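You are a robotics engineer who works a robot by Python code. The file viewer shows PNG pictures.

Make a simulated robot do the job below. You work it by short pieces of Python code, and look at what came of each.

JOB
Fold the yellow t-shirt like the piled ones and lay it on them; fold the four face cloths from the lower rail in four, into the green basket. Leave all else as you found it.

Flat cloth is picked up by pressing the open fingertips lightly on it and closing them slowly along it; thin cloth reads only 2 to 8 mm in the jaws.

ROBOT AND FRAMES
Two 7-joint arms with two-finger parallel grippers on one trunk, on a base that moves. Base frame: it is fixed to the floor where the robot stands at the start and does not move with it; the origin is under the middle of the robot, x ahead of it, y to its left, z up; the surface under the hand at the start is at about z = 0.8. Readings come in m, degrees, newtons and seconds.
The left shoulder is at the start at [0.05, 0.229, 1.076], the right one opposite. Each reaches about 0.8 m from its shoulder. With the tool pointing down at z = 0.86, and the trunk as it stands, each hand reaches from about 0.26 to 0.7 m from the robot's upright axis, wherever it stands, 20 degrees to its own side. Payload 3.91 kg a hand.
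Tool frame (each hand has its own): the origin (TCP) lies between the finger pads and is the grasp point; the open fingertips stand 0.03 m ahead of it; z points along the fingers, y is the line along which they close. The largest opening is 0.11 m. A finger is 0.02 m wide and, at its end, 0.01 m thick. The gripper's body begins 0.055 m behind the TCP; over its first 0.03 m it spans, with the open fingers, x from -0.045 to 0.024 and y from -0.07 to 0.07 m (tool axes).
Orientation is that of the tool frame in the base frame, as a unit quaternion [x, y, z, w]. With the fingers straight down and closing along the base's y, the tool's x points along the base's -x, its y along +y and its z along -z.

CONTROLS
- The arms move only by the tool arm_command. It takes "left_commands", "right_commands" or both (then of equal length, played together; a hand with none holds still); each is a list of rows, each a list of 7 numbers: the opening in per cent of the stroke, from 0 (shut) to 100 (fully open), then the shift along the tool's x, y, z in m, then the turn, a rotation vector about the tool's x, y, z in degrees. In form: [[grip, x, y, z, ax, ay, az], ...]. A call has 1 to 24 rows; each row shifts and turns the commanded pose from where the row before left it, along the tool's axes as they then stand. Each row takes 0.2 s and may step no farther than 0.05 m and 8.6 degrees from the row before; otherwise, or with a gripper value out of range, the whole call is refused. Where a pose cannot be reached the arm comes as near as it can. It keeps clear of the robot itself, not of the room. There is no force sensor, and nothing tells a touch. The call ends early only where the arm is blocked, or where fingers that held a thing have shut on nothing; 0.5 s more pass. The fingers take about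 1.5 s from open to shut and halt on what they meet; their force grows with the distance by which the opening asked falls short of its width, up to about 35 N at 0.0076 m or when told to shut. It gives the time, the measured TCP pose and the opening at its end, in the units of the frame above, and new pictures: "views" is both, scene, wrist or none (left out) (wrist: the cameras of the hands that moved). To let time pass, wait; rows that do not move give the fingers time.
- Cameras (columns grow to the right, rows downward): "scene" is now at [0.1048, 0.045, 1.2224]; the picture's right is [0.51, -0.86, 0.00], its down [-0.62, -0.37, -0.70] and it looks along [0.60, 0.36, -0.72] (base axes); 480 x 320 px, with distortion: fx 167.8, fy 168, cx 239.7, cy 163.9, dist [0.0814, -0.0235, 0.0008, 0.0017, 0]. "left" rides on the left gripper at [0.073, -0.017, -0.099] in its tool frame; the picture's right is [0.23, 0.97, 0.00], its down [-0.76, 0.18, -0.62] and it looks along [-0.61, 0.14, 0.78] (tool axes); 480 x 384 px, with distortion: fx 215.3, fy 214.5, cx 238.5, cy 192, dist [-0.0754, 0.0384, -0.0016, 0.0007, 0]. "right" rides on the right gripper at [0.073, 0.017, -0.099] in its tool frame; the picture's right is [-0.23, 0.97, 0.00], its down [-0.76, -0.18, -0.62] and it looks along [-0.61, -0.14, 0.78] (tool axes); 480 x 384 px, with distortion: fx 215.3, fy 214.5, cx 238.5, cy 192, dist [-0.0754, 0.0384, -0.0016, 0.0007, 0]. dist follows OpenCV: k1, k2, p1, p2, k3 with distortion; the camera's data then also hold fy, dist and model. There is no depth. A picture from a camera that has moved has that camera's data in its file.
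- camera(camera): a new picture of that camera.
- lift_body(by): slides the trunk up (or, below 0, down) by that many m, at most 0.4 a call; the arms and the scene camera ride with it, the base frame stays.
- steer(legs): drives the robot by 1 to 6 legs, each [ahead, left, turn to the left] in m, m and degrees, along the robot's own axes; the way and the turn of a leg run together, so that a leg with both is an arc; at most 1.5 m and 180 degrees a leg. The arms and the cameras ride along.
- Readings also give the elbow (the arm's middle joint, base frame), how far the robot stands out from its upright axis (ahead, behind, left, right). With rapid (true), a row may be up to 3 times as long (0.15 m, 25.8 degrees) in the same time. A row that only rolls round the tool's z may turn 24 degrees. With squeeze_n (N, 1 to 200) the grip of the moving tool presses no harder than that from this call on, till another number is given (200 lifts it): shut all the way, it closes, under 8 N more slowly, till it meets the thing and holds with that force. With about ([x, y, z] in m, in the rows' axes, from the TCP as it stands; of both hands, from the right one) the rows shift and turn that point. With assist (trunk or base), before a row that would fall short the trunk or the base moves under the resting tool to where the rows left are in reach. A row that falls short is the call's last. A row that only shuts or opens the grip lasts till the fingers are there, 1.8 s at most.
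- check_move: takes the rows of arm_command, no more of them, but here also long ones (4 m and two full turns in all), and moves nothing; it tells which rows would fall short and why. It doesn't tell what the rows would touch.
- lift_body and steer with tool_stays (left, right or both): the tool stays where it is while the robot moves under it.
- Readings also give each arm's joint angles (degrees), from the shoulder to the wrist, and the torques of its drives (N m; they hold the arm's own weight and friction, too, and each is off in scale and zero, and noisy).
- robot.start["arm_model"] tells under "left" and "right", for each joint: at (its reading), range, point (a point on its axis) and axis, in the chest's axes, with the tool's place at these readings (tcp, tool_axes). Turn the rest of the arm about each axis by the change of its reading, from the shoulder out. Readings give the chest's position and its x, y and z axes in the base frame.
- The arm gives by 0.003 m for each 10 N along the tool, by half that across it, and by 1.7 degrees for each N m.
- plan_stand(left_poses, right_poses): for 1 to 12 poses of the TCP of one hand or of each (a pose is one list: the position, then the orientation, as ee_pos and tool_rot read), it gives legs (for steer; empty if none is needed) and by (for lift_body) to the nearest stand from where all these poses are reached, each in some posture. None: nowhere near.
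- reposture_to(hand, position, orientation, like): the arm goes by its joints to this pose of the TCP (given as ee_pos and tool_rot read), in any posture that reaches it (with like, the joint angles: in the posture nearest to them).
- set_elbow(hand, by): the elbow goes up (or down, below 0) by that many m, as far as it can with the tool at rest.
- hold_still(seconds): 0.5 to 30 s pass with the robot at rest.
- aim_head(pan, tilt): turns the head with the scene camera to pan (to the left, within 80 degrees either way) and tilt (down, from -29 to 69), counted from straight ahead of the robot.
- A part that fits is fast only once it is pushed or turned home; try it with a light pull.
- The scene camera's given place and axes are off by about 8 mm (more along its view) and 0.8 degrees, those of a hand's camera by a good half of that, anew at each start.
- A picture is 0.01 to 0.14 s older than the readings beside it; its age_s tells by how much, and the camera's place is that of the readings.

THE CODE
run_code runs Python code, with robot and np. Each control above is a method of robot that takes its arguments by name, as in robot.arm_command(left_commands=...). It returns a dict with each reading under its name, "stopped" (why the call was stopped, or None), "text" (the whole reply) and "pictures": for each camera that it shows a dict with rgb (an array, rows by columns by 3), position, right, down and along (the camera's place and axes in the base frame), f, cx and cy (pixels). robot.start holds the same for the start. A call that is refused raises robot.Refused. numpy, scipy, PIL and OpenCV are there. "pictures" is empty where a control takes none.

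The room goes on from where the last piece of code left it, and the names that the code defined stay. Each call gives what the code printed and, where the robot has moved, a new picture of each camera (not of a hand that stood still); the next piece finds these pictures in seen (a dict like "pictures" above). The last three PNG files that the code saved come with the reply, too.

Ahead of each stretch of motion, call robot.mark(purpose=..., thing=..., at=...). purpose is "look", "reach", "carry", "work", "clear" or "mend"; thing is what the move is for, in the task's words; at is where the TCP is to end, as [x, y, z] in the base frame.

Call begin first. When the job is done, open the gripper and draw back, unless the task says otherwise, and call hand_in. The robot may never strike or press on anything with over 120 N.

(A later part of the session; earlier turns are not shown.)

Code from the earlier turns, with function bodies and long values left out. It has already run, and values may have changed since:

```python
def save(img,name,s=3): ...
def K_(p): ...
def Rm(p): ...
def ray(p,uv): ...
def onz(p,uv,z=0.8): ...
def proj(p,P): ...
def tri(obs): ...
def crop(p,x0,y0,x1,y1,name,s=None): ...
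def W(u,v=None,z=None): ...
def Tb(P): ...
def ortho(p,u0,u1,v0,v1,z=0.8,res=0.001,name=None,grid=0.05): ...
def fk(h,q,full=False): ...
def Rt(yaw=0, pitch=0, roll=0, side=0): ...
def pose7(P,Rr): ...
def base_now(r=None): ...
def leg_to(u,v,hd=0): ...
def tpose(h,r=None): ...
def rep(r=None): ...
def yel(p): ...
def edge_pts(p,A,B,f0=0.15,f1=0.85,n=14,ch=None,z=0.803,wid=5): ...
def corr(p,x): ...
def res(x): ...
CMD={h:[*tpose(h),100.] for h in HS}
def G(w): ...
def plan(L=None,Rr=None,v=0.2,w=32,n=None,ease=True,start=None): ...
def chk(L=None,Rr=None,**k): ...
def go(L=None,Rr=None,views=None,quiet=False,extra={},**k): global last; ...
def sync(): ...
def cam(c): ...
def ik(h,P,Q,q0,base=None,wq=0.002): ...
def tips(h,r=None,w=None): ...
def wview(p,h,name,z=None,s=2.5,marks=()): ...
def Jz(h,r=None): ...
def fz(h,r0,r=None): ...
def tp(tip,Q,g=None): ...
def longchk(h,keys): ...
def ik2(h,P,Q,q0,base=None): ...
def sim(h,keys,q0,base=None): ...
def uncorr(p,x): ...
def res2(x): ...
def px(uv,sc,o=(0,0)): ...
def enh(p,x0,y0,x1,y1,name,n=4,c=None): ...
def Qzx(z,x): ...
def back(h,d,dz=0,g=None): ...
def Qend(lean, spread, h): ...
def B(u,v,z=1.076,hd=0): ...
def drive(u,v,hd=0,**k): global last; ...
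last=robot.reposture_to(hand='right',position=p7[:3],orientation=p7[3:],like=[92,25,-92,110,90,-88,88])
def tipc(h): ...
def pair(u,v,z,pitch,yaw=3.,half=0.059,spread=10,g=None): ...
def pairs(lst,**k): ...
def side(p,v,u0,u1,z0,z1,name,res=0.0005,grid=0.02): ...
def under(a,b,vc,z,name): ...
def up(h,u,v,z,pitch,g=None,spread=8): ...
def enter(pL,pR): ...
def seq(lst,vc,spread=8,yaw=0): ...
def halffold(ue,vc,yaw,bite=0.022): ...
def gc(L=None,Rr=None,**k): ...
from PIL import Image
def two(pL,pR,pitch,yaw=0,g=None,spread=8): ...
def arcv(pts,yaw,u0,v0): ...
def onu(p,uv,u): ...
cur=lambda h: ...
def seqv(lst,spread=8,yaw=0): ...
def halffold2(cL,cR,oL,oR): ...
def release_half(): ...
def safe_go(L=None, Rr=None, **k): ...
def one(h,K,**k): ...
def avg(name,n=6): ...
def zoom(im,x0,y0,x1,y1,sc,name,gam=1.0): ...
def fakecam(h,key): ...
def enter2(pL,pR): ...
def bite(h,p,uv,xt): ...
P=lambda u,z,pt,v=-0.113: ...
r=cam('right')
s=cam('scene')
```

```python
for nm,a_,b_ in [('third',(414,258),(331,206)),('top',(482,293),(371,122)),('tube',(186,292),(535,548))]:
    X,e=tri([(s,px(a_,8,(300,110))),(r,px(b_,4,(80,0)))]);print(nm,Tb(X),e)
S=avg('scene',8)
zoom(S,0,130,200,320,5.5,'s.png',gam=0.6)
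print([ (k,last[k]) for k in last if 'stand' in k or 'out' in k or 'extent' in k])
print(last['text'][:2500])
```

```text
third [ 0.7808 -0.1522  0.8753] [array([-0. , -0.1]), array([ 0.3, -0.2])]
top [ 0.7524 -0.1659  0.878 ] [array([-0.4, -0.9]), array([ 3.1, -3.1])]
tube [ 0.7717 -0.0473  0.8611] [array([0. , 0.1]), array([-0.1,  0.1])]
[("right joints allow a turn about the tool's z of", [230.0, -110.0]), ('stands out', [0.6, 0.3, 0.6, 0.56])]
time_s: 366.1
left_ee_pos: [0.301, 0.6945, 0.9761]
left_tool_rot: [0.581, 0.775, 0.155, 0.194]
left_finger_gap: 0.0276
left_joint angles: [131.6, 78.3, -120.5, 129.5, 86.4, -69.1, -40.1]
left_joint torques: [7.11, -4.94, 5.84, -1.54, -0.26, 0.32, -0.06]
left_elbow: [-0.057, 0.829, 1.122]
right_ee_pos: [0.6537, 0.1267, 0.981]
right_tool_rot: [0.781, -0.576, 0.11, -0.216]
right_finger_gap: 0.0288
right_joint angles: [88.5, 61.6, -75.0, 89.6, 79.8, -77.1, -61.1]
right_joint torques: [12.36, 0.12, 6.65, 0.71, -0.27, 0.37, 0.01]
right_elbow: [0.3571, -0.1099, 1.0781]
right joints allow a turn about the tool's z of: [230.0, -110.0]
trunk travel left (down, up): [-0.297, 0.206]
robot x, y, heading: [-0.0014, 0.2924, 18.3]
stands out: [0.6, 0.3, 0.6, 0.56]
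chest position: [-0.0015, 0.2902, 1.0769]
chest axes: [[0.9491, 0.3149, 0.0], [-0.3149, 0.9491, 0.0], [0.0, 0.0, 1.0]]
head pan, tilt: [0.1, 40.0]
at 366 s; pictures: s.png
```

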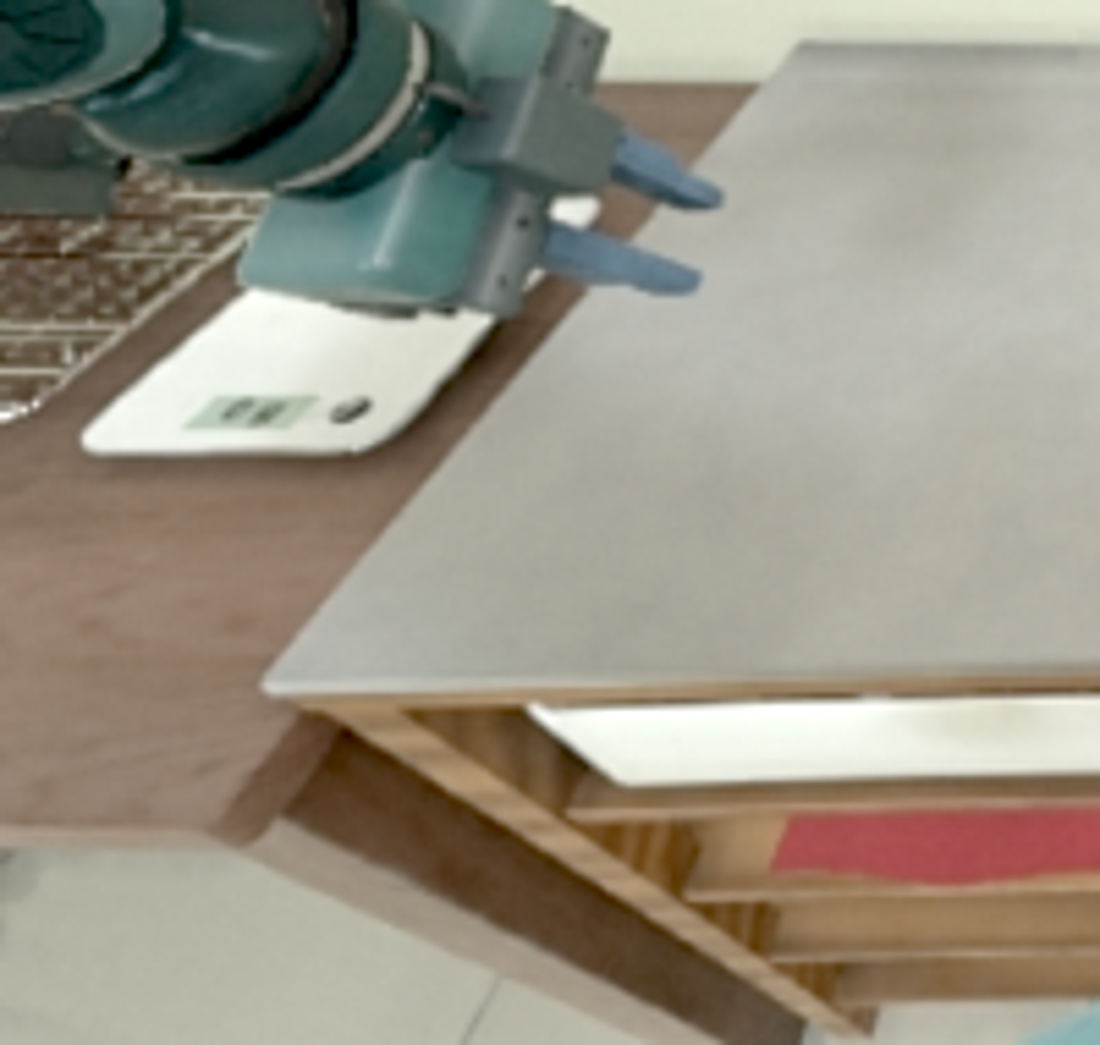

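```python
zb=onu(s,px((700,84),5.5,(0,130)),0.925);print('desk back',zb)
zd=zb[2]
for c in [(213,828),(20,825),(330,722)]: print('desk',Tb(onz(s,px(c,5.5,(0,130)),zd)[0]))
print('counter corner',Tb(onz(s,px((265,686),5.5,(0,130)),0.8)[0]))
for z in (0.0,0.2,0.4): print('panel',z,Tb(onz(s,px((600,1030),5.5,(0,130)),z)[0]),Tb(onz(s,px((720,1040),5.5,(0,130)),z)[0]))
print(robot.start.get('stands out'),robot.start['text'][:1500])
l=cam('left');L=avg('left',6)
zoom(L,0,0,240,260,4,'l.png',gam=0.6)
zoom(S,60,240,420,320,3.5,'s.png',gam=0.6)
```

```text
desk back [0.925  0.8402 0.755 ]
desk [0.3561 0.7548 0.755 ]
desk [0.3557 0.8405 0.755 ]
desk [0.3983 0.7384 0.755 ]
counter corner [0.3959 0.7349 0.8   ]
panel 0.0 [0.4086 0.9734 0.    ] [0.3998 0.8544 0.    ]
panel 0.2 [0.377  0.8616 0.2   ] [0.3696 0.7618 0.2   ]
panel 0.4 [0.3454 0.7498 0.4   ] [0.3394 0.6691 0.4   ]
[0.53, 0.3, 0.59, 0.32] time_s: 0.0
left_ee_pos: [0.32, 0.4771, 1.0211]
left_tool_rot: [0.0, 1.0, -0.004, -0.002]
left_finger_gap: 0.1101
left_joint angles: [32.0, 102.1, -15.0, 107.7, 105.9, -103.4, 14.7]
left_joint torques: [4.63, 9.59, 5.87, -1.63, 0.06, -0.1, -0.05]
left_elbow: [0.0351, 0.5328, 1.137]
right_ee_pos: [0.4814, 0.0083, 0.9451]
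right_tool_rot: [-0.001, 1.0, -0.004, -0.001]
right_finger_gap: 0.1101
right_joint angles: [94.6, 9.8, -85.4, 78.8, -86.7, 96.6, -110.8]
right_joint torques: [15.62, 0.66, 6.18, 0.2, -0.07, -0.11, 0.06]
right_elbow: [0.3579, -0.262, 1.102]
trunk travel left (down, up): [-0.296, 0.207]
robot x, y, heading: [-0.0014, 0.0022, -0.2]
stands out: [0.53, 0.3, 0.59, 0.32]
chest position: [0.0001, 0.0, 1.0759]
chest axes: [[1.0, 0.0, 0.0], [0.0, 1.0, 0.0], [0.0, 0.0, 1.0]]
head pan, tilt: [30.8, 45.8]
at 366 s; pictures: l.png, s.png
```

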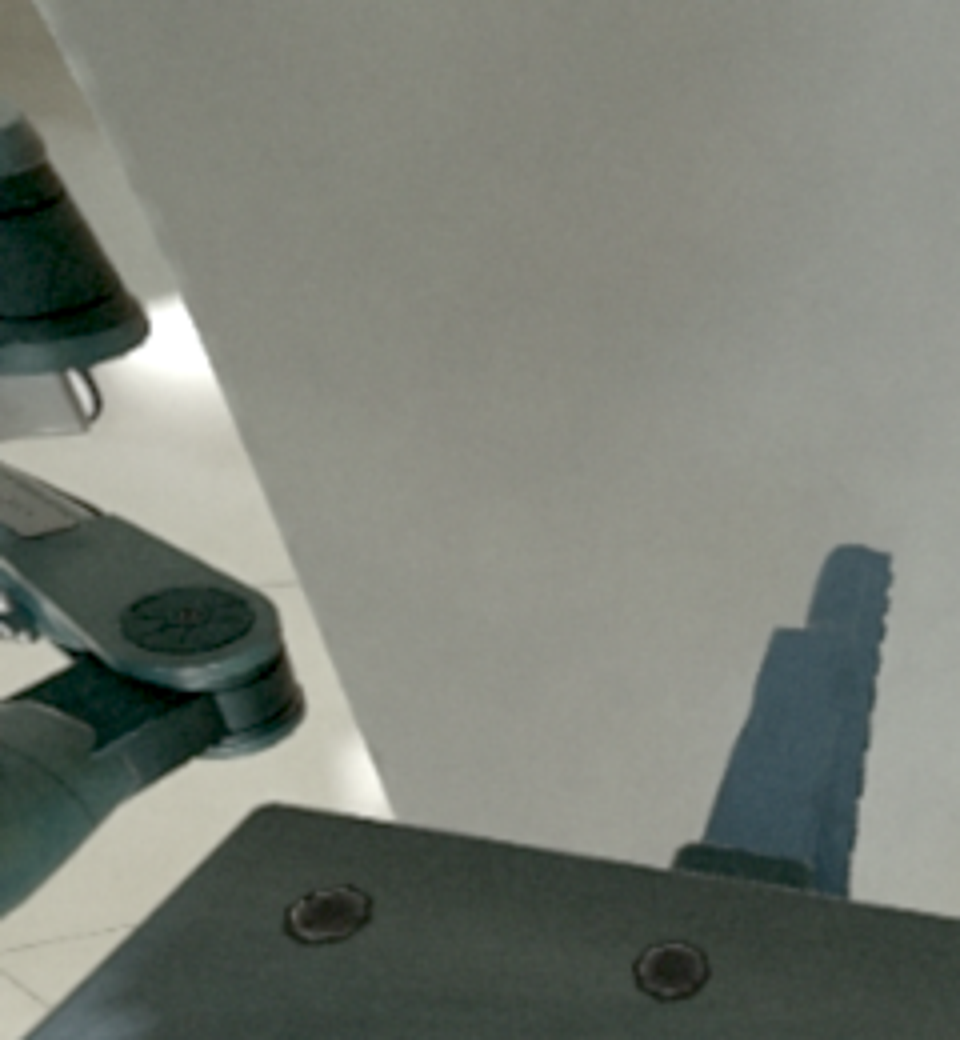

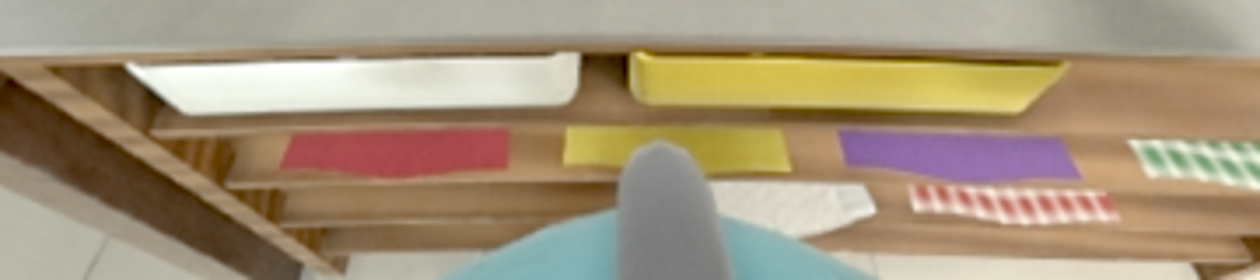

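```python
robot.mark(purpose='reach',thing='pink face cloth',at=list(W(0.81,0.60,1.145)))
drive(0.088,0.492)
s=cam('scene')
Image.fromarray(s['rgb'][0:110,100:300]).resize((1200,660),Image.LANCZOS).save('l.png')
```

```text
base (array([0.0877, 0.4972, 1.0771]), np.float64(0.32088906704662534)) None
at 369 s; pictures: scene, right, left, l.png
```

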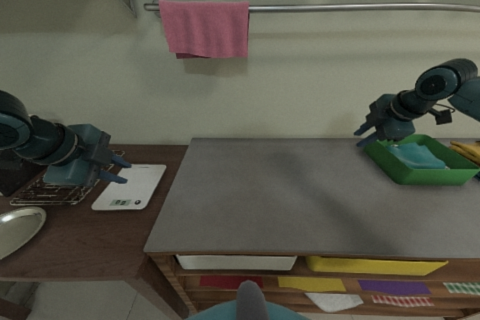

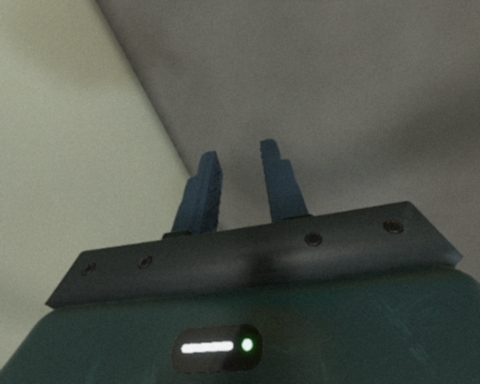

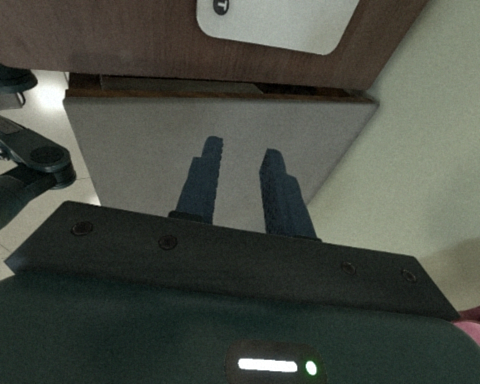

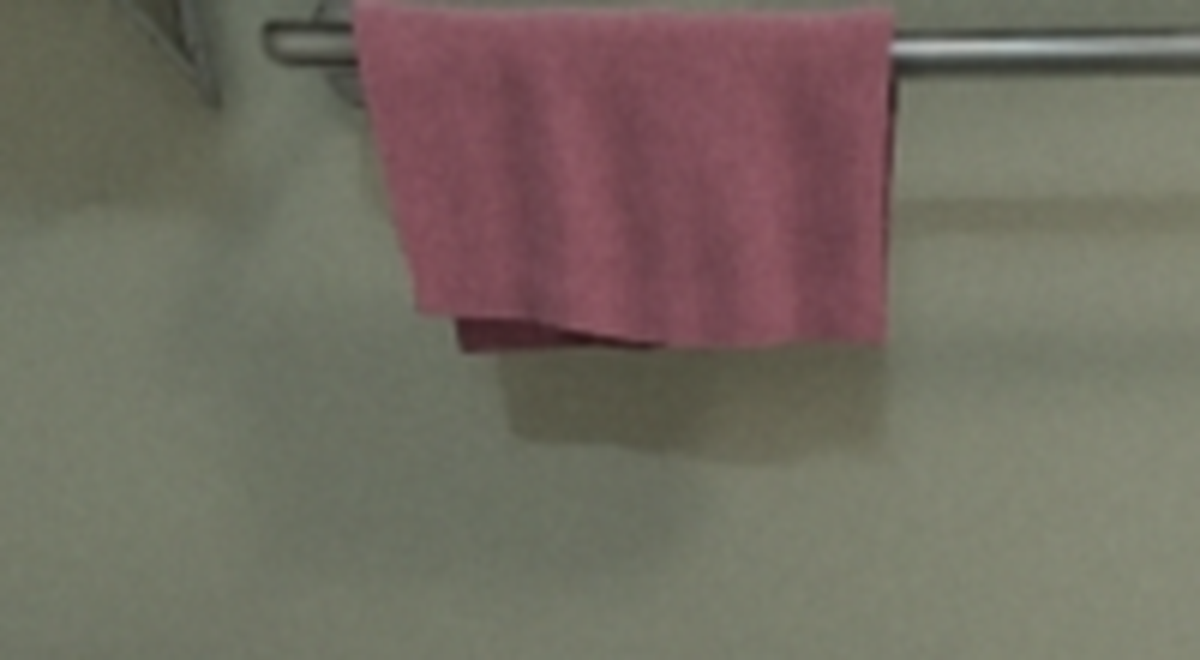

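```python
print('bracket',onu(s,px((215,105),6,(100,0)),0.925))
cs=[(420,314),(885,342)]
C=[onu(s,px(c,6,(100,0)),0.825) for c in cs];print(C)
vc=(C[0][1]+C[1][1])/2
Lk,Rk=pairs([(0.68,vc-0.03,1.02,76),(0.798,vc,1.110,126)],yaw=0,half=0.103,spread=8,g=G(0.028))
chk(Lk,Rk,v=0.22,w=40)
E=[[up(h,0.83,v,1.178,140)] for h,v in (('left',C[0][1]-0.013),('right',C[1][1]+0.011))]
chk(Lk+E[0],Rk+E[1],v=0.25,w=45)
q=sim('right',[cur('right')]+Rk+E[1],np.array(last['right_joint angles']))
```

```text
bracket [0.925  0.838  1.2306]
[array([0.825 , 0.721 , 1.1578]), array([0.825 , 0.4868, 1.1502])]
19 rows; every row is in reach
21 rows; every row is in reach
   [0.66  0.139 0.981] [ 88  62 -75  90  80 -77 -61] err 0 0 elb [0.3  0.   1.08]
   [0.651 0.467 1.027] [ 82  27 -82 113  11 -79  -8] err 0 0 elb [0.42 0.14 1.04]
   [0.774 0.497 1.093] [ 81  11 -93  67 -54 -62  29] err 0 0 elb [0.44 0.23 1.03]
   [0.811 0.494 1.155] [ 86  -1 -98  38 -67 -62  50] err 0 0 elb [0.45 0.29 1.05]
at 369 s; pictures: scene
```

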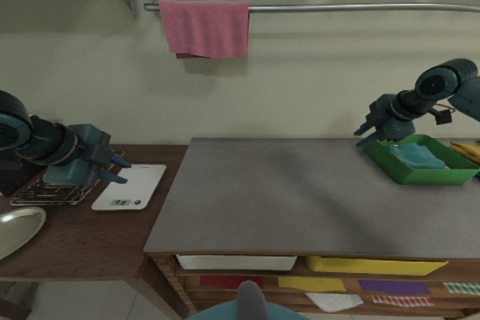

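```python
gc(Lk,Rk,v=0.22,w=40)
l=cam('left');r=cam('right');s=cam('scene')
under(l,r,vc,1.152,'a.png')
im=np.hstack([avg('left',6)[60:240,180:340],avg('right',6)[60:240,150:310]])
zoom(im,0,0,320,180,5,'w.png',gam=0.7)
```

```text
left N 19 err [ 0.2 -1.2  0.6] 0.4 gap 0.0276
right N 19 err [ 0.2 -0.3  0.2] 0.2 gap 0.0288
at 373 s; pictures: scene, right, left, a.png, w.png
```

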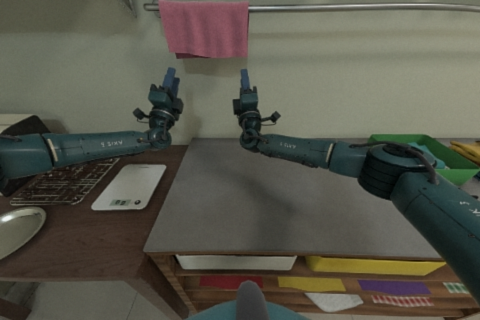

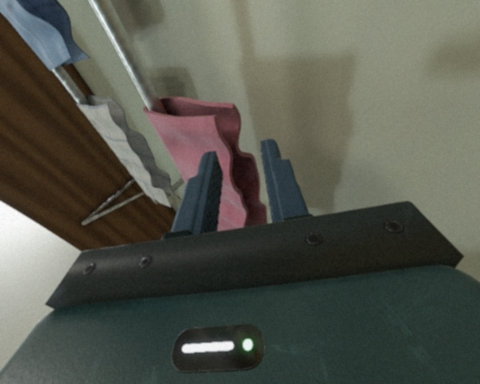

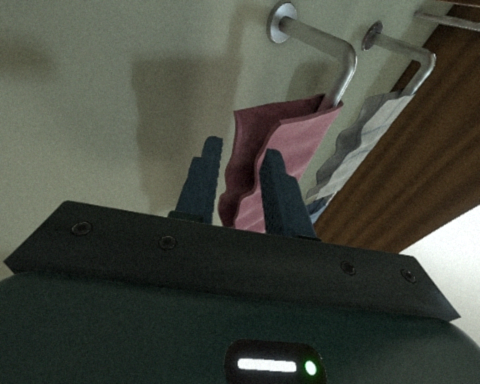

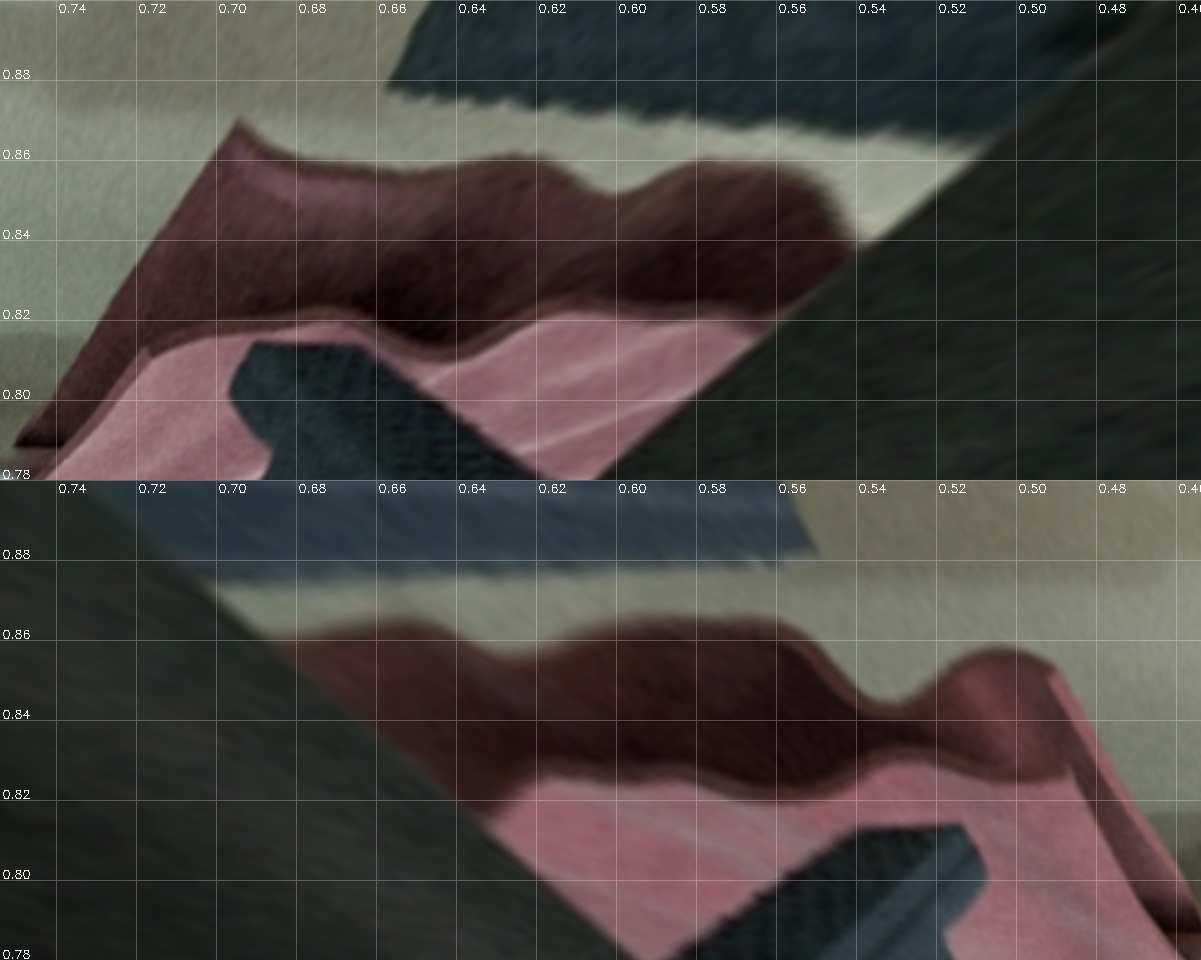

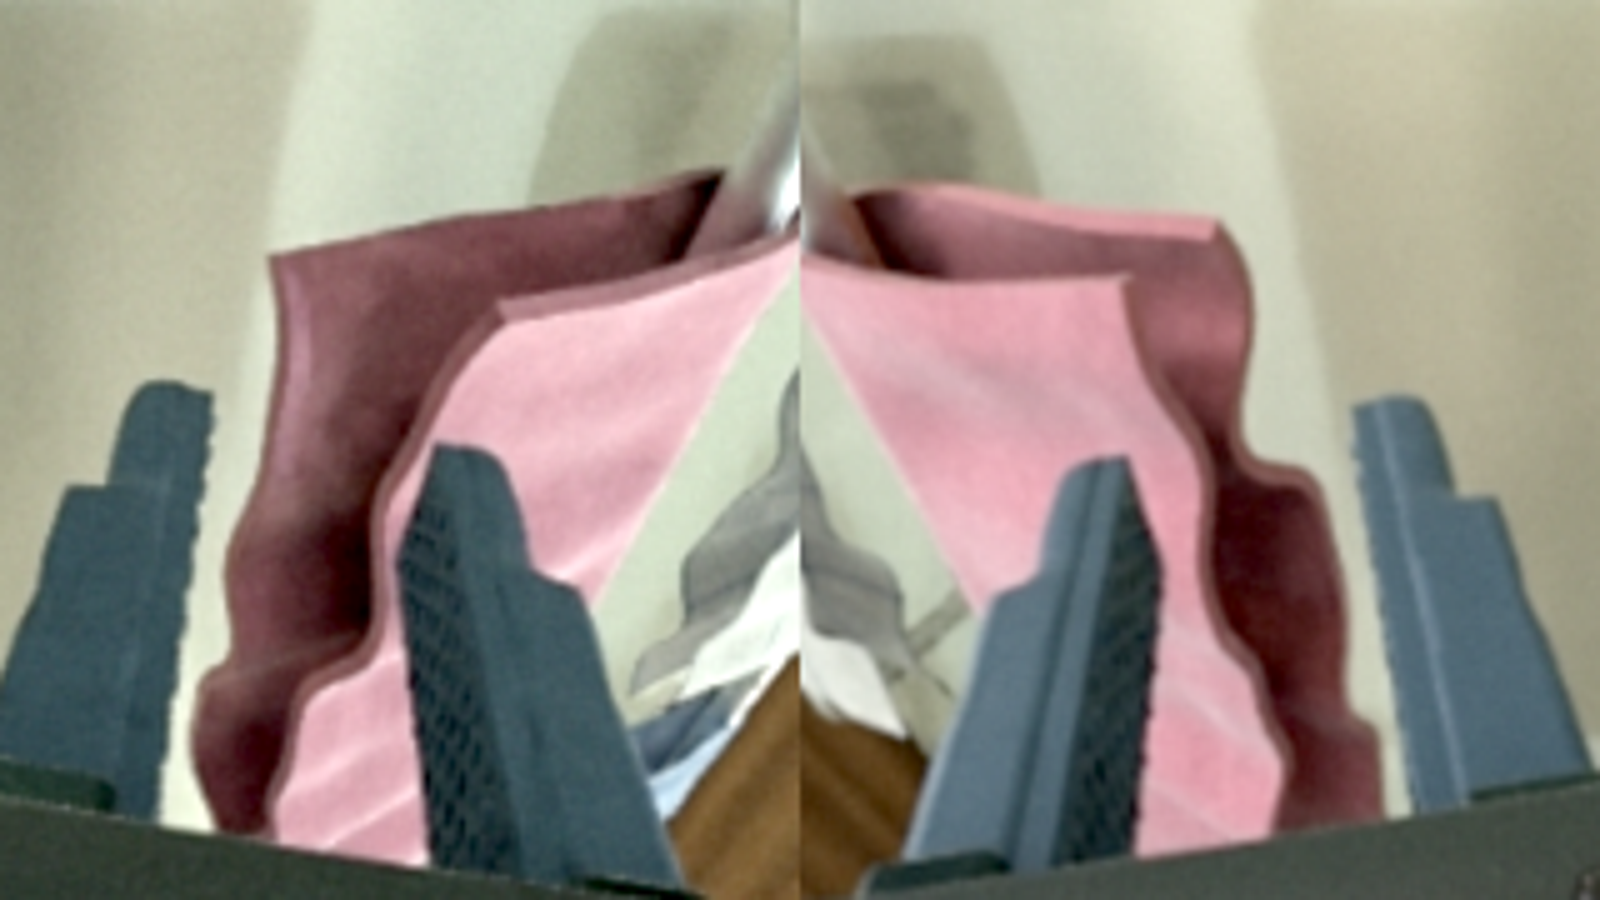

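```python
for a_,p,b_,o in [((420,314),l,(500,312),(180,60)),((885,342),r,(324,280),(150,60)),((463,351),l,(272,257),(180,60))]:
    X,e=tri([(s,px(a_,6,(100,0))),(p,px(b_,5,o))]);print(Tb(X),e)
print(Tb(onz(l,px((500,312),5,(180,60)),1.158)[0]),Tb(onz(l,px((440,390),5,(180,60)),1.158)[0]))
```

```text
[0.8158 0.7154 1.1581] [array([0.6, 0.5]), array([ 1.9, -1.5])]
[0.8252 0.4859 1.1501] [array([ 0., -0.]), array([-0.,  0.])]
[0.8487 0.7088 1.1378] [array([0.6, 0.6]), array([ 2. , -1.7])]
[0.8169 0.7133 1.158 ] [0.8229 0.6945 1.158 ]
at 373 s; pictures: none, as the robot has not moved
```

```python
enter2((0.8205,0.702,1.158),(0.8245,0.497,1.150))
im=np.hstack([avg('left',4)[60:240,140:340],avg('right',4)[60:240,140:340]])
zoom(im,0,0,400,180,4,'w.png',gam=0.7)
```

```text
left N 10 err [ 0.2 -0.1  0.4] 0.2 gap 0.0261
right N 10 err [-0.5 -0.7  0.1] 0.3 gap 0.0258
at 376 s; pictures: scene, right, left, w.png
```

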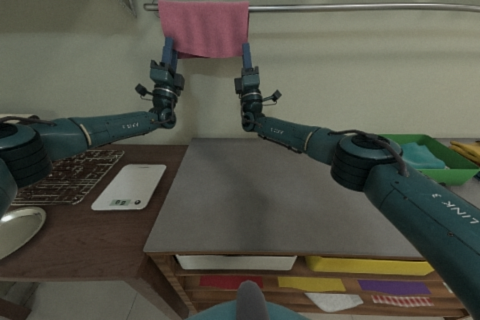

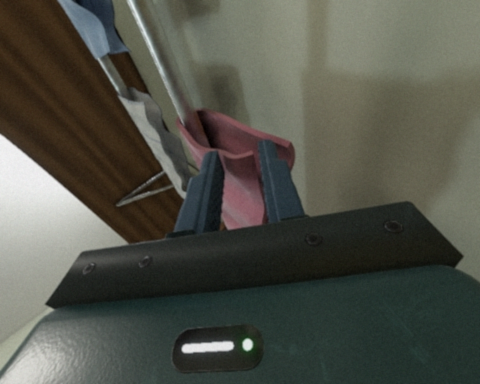

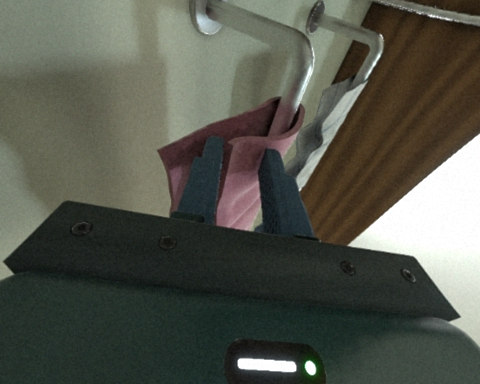

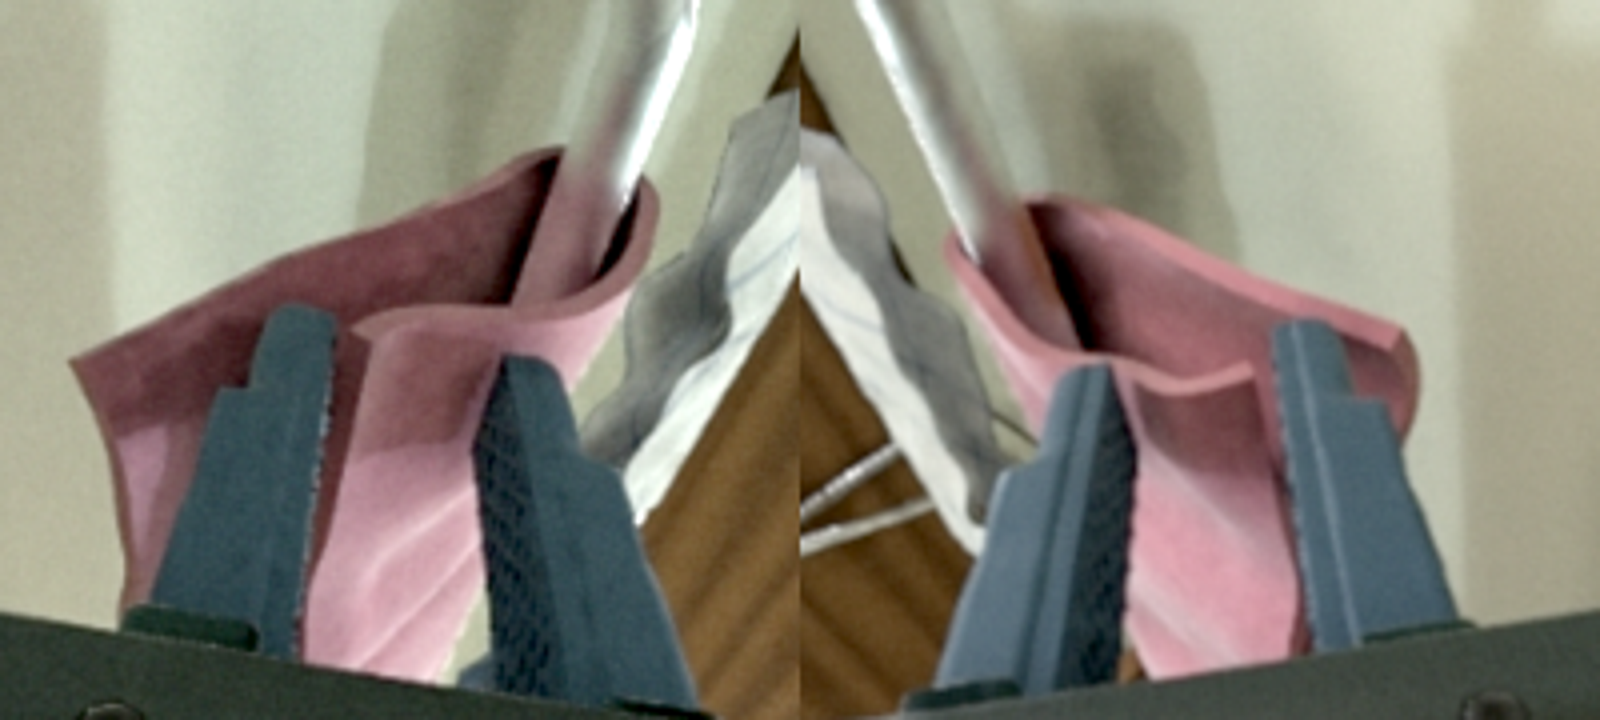

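```python
robot.mark(purpose='mend',thing='pink face cloth',at=list(W(0.81,0.60,1.147)))
d=np.array([0.002,0,-0.013])
gc([(CMD['left'][0]+d,None,None)],[(CMD['right'][0]+d,None,None)],n=3,ease=False)
im=np.hstack([avg('left',4)[60:240,140:340],avg('right',4)[60:240,140:340]])
zoom(im,0,0,400,180,4,'w.png',gam=0.7)
```

```text
left N 3 err [ 0.2 -0.9  0.7] 0.3 gap 0.0261
right N 3 err [-1.  -0.6  0.4] 0.4 gap 0.0258
at 377 s; pictures: scene, right, left, w.png
```

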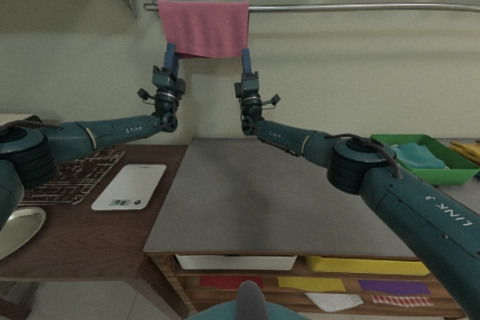

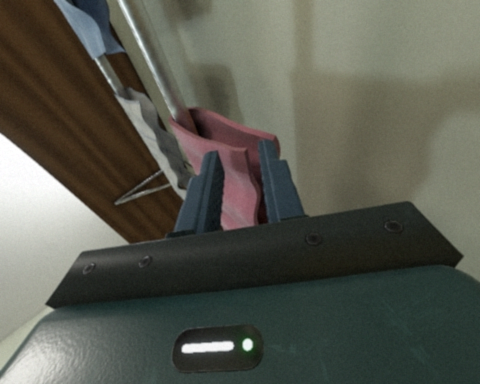

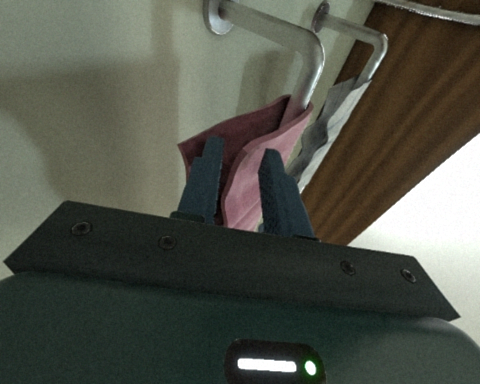

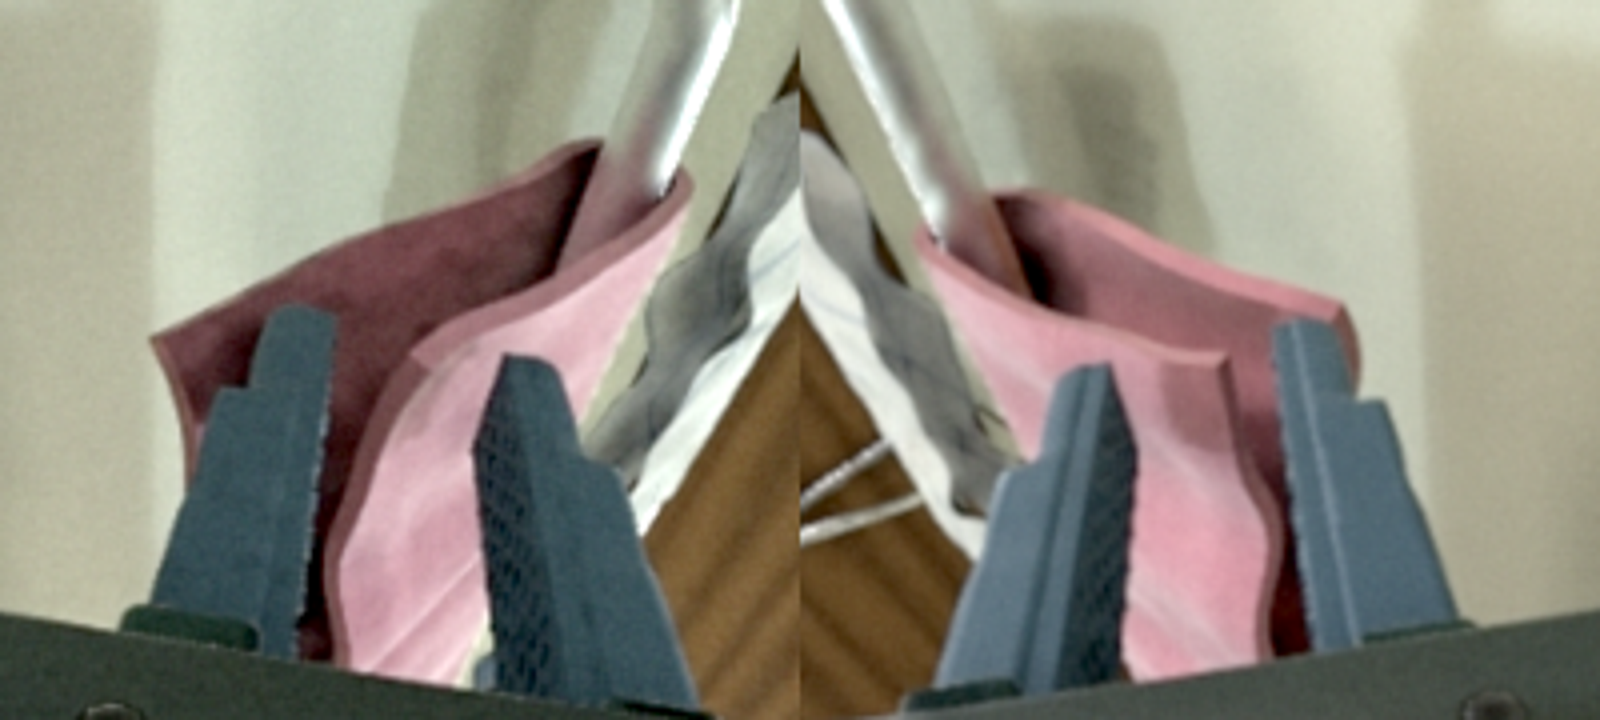

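```python
robot.mark(purpose='reach',thing='pink face cloth',at=list(W(0.815,0.60,1.153)))
gc([back('left',-0.007,0,G(0.02)),(None,None,0)],[back('right',-0.010,0,G(0.02)),(None,None,0)],n=3,ease=False)
go([(None,None,0)],[(None,None,0)],n=1,ease=False)
im=np.hstack([avg('left',4)[60:240,140:340],avg('right',4)[60:240,140:340]])
zoom(im,0,0,400,180,4,'w.png',gam=0.7)
```

```text
left N 3 err [ 0.1 -0.7  0. ] 0.2 gap 0.0036
right N 3 err [-0.2 -1.1  0.2] 0.2 gap 0.0036
left N 1 err [ 0.1 -0.6  0. ] 0.3 gap 0.0036
right N 1 err [-0.2 -1.1  0.2] 0.2 gap 0.0036
at 383 s; pictures: scene, right, left, w.png
```

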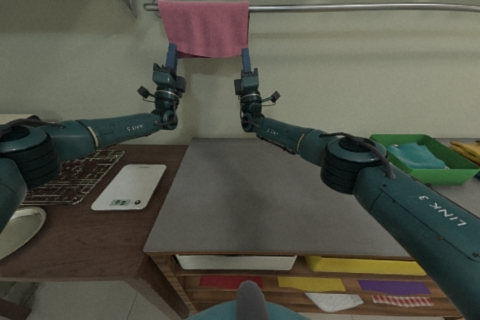

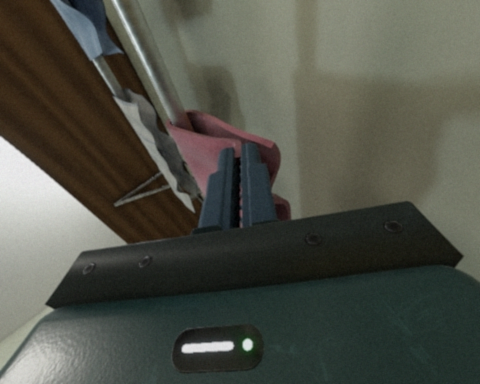

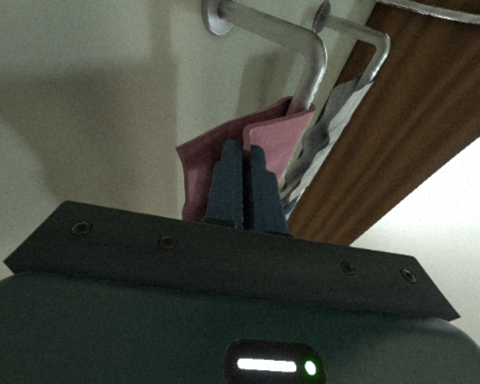

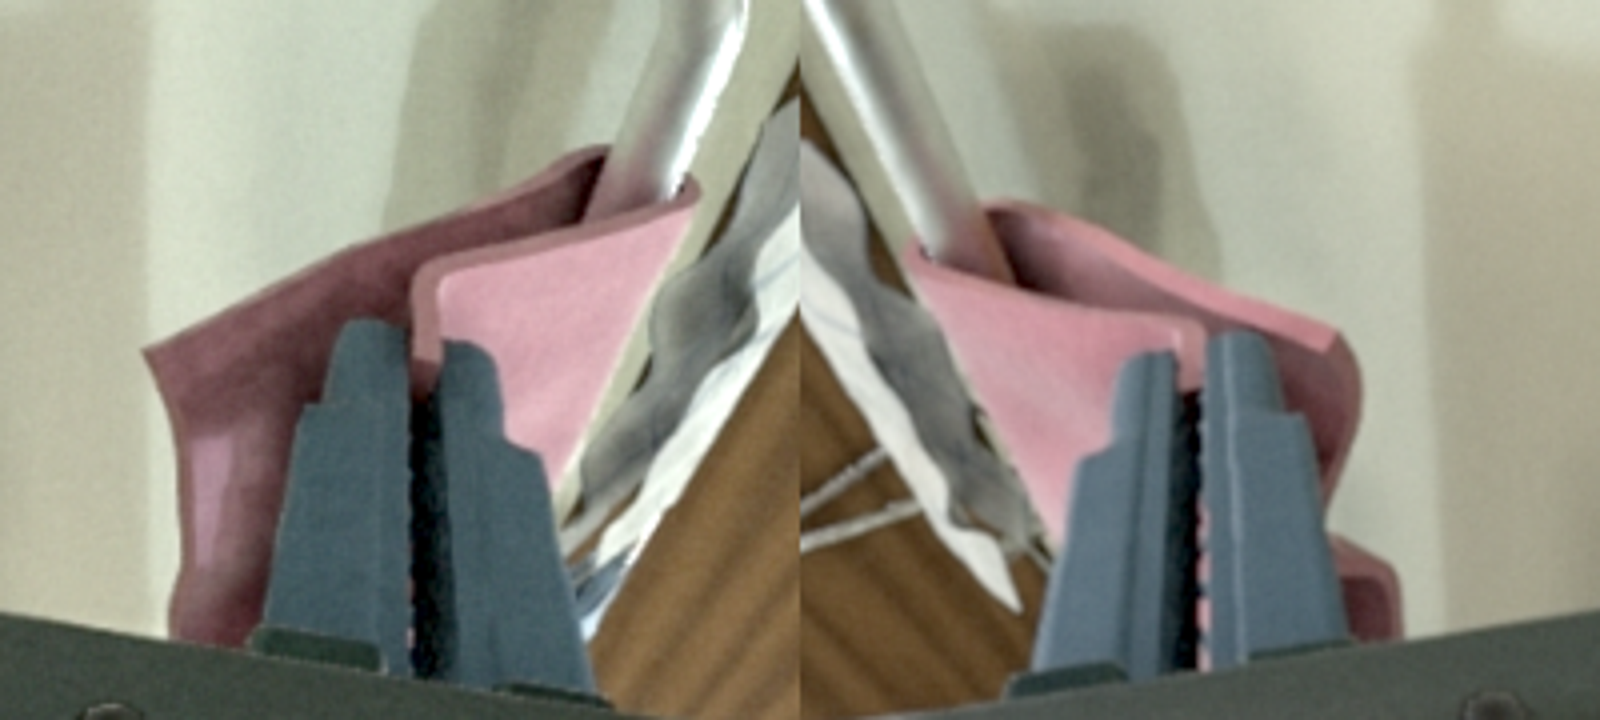

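```python
HF=0.108;v0=0.5995
robot.mark(purpose='carry',thing='pink face cloth',at=list(W(0.595,0.085,0.945)))
Lk,Rk=seq([(0.775,1.203,122,0.104),(0.68,1.238,98,0.1065),(0.60,1.24,75,HF)],v0)
L2,R2=seqv([(0.54,0.555,1.17,48)])
gc(Lk+L2,Rk+R2,v=0.12,w=32)
assert min(last['left_finger_gap'],last['right_finger_gap'])>0.0015
s=cam('scene');Image.fromarray(s['rgb']).save('a.png')
drive(0.09,0.055)
rep()
```

```text
left N 18 err [-0.5 -1.2  0.2] 0.4 gap 0.0033
right N 18 err [-0.6 -1.  -0.1] 0.3 gap 0.0033
base (array([0.0883, 0.0528, 1.0771]), np.float64(-0.3495255285162706)) None
t 392.2 stopped None base (array([0.0883, 0.0528, 1.0771]), np.float64(-0.3495255285162706))
left [0.5199 0.2173 1.1895] z [ 0.74 -0.14 -0.66] x [ 0.11  0.99 -0.09] gap 0.0033 
   q [147.3, 51.4, -104.7, 119.8, 94.5, -73.4, -23.5] elb [0.258 0.51  1.25 ] 
   tq [7.76, -2.93, 4.68, -4.26, -0.63, 0.32, -0.08]
right [ 0.5172 -0.0071  1.1899] z [ 0.74  0.13 -0.66] x [ 0.1  -0.99 -0.09] gap 0.0033 
   q [113.3, 28.1, -65.8, 113.6, 75.4, -101.2, -11.4] elb [ 0.391 -0.308  1.196] 
   tq [11.6, 0.12, 5.08, -2.28, -0.79, 0.06, 0.05]
at 392 s; pictures: scene, right, left, a.png
```

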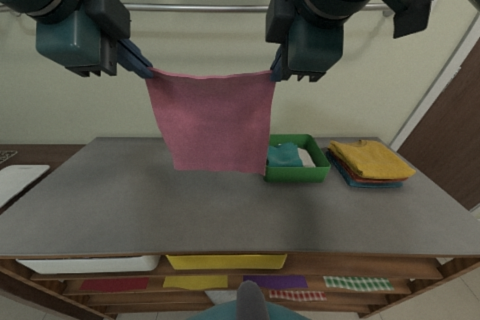

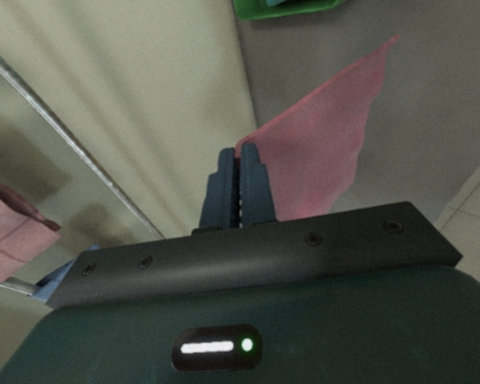

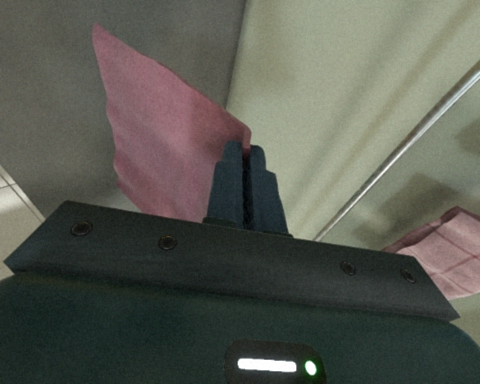

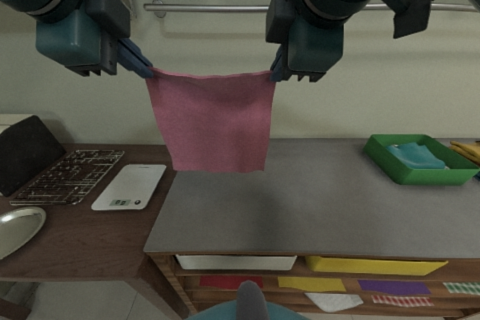

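```python
print(CMD['left'][2],CMD['right'][2]);CMD['left'][2]=CMD['right'][2]=0
vc=0.09
L2,R2=seqv([(0.505,0.098,1.115,28),(0.47,vc,1.042,10),(0.497,vc,1.011,4),(0.555,vc,0.964,0),(0.597,vc,0.915,0)])
gc(L2,R2,v=0.15,w=34)
l=cam('left');r=cam('right');s=cam('scene')
Image.fromarray(np.hstack([l['rgb'],r['rgb']])).resize((1440,576),Image.LANCZOS).save('w.png')
ortho(s,0.40,0.66,vc-0.18,vc+0.18,z=0.803,res=0.0004,name='o2.png',grid=0.02);
im=np.hstack([avg('left',8)[110:200,215:275],avg('right',8)[110:200,210:270]])
zoom(im,0,0,120,90,8,'b.png',gam=0.6)
```

```text
0.0 0.0
left N 14 err [-0.  -1.4  0.7] 0.2 gap 0.0033
right N 14 err [-0.7 -0.4 -0.4] 0.4 gap 0.0033
at 397 s; pictures: scene, right, left, w.png, o2.png, b.png
```

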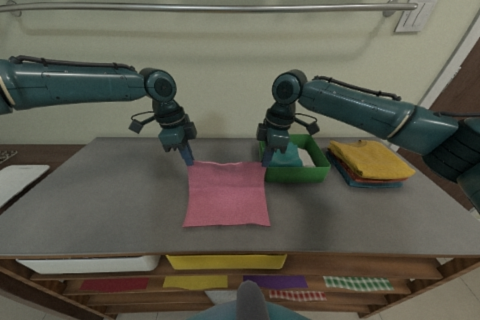

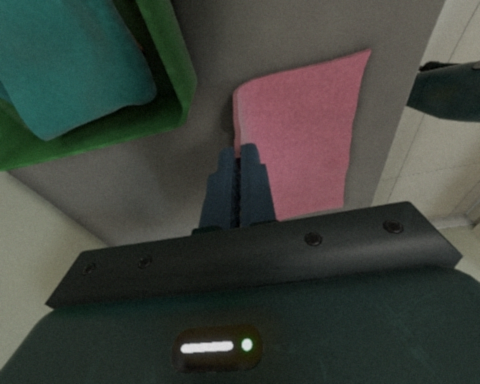

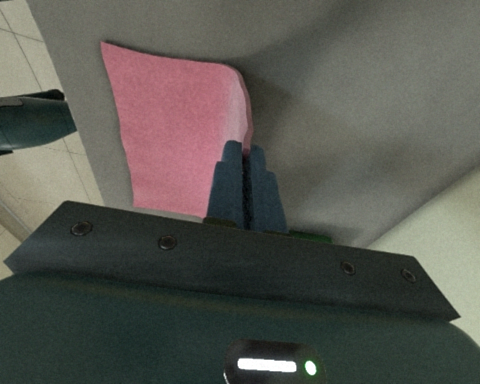

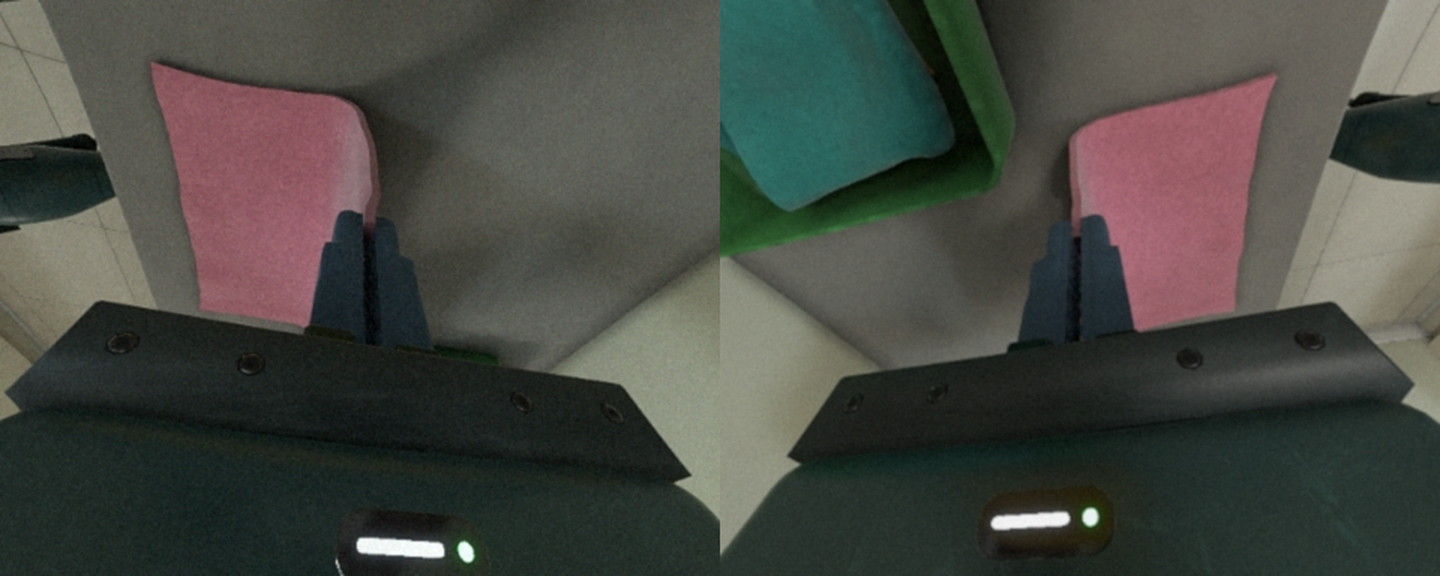

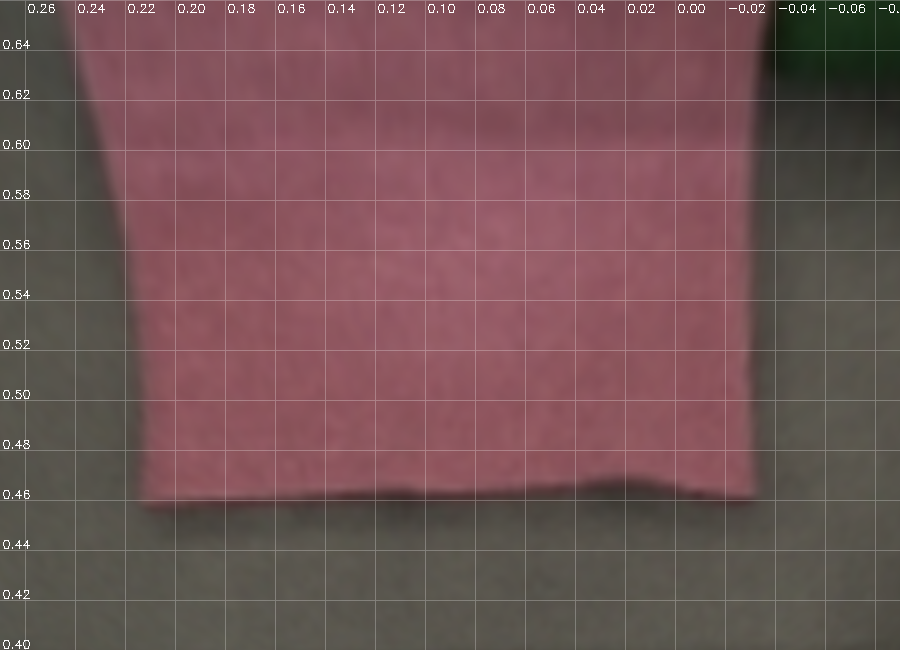

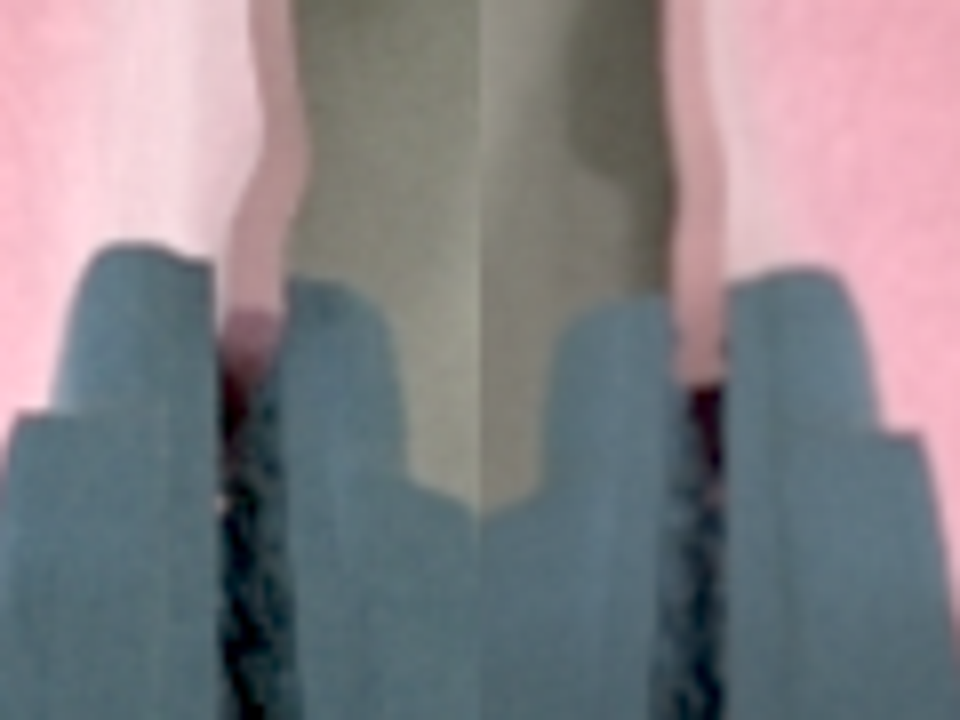

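```python
cL=Tb(onz(l,px((151,63),1.5),0.803)[0]);cR=Tb(onz(r,px((556,75),1.5),0.803)[0]);print(cL,cR)
print([bite('left',l,(246,148.7),x) for x in (0.01,0.013,0.016)],[bite('right',r,(237.5,158),x) for x in (0.008,0.011,0.014)])
HF=0.109
Lk,Rk=halffold2(cL+[0.001,0.001,0],cR+[0.0,0.001,0],0.014,0.019)
robot.mark(purpose='work',thing='pink face cloth',at=list(W(0.464,0.09,0.84)))
gc(Lk,Rk,v=0.1,w=25)
l=cam('left');r=cam('right');s=cam('scene')
im=np.hstack([avg('left',4)[90:230,180:380],avg('right',4)[90:230,110:310]])
zoom(im,0,0,400,140,4,'w.png',gam=0.7)
ortho(s,0.40,0.66,vc-0.18,vc+0.18,z=0.806,res=0.0004,name='o2.png',grid=0.02);
```

```text
[0.4566 0.2085 0.803 ] [ 0.4618 -0.032   0.803 ]
[np.float64(0.0093), np.float64(0.0154), np.float64(0.0214)] [np.float64(0.0112), np.float64(0.0168), np.float64(0.0223)]
vc 0.08923932130798318 yaw 1.0030337231294535
left N 11 err [-0.5 -0.5  0.5] 0.2 gap 0.0033
right N 11 err [-0.1  0.1 -0.1] 0.5 gap 0.0033
at 400 s; pictures: scene, right, left, w.png, o2.png
```

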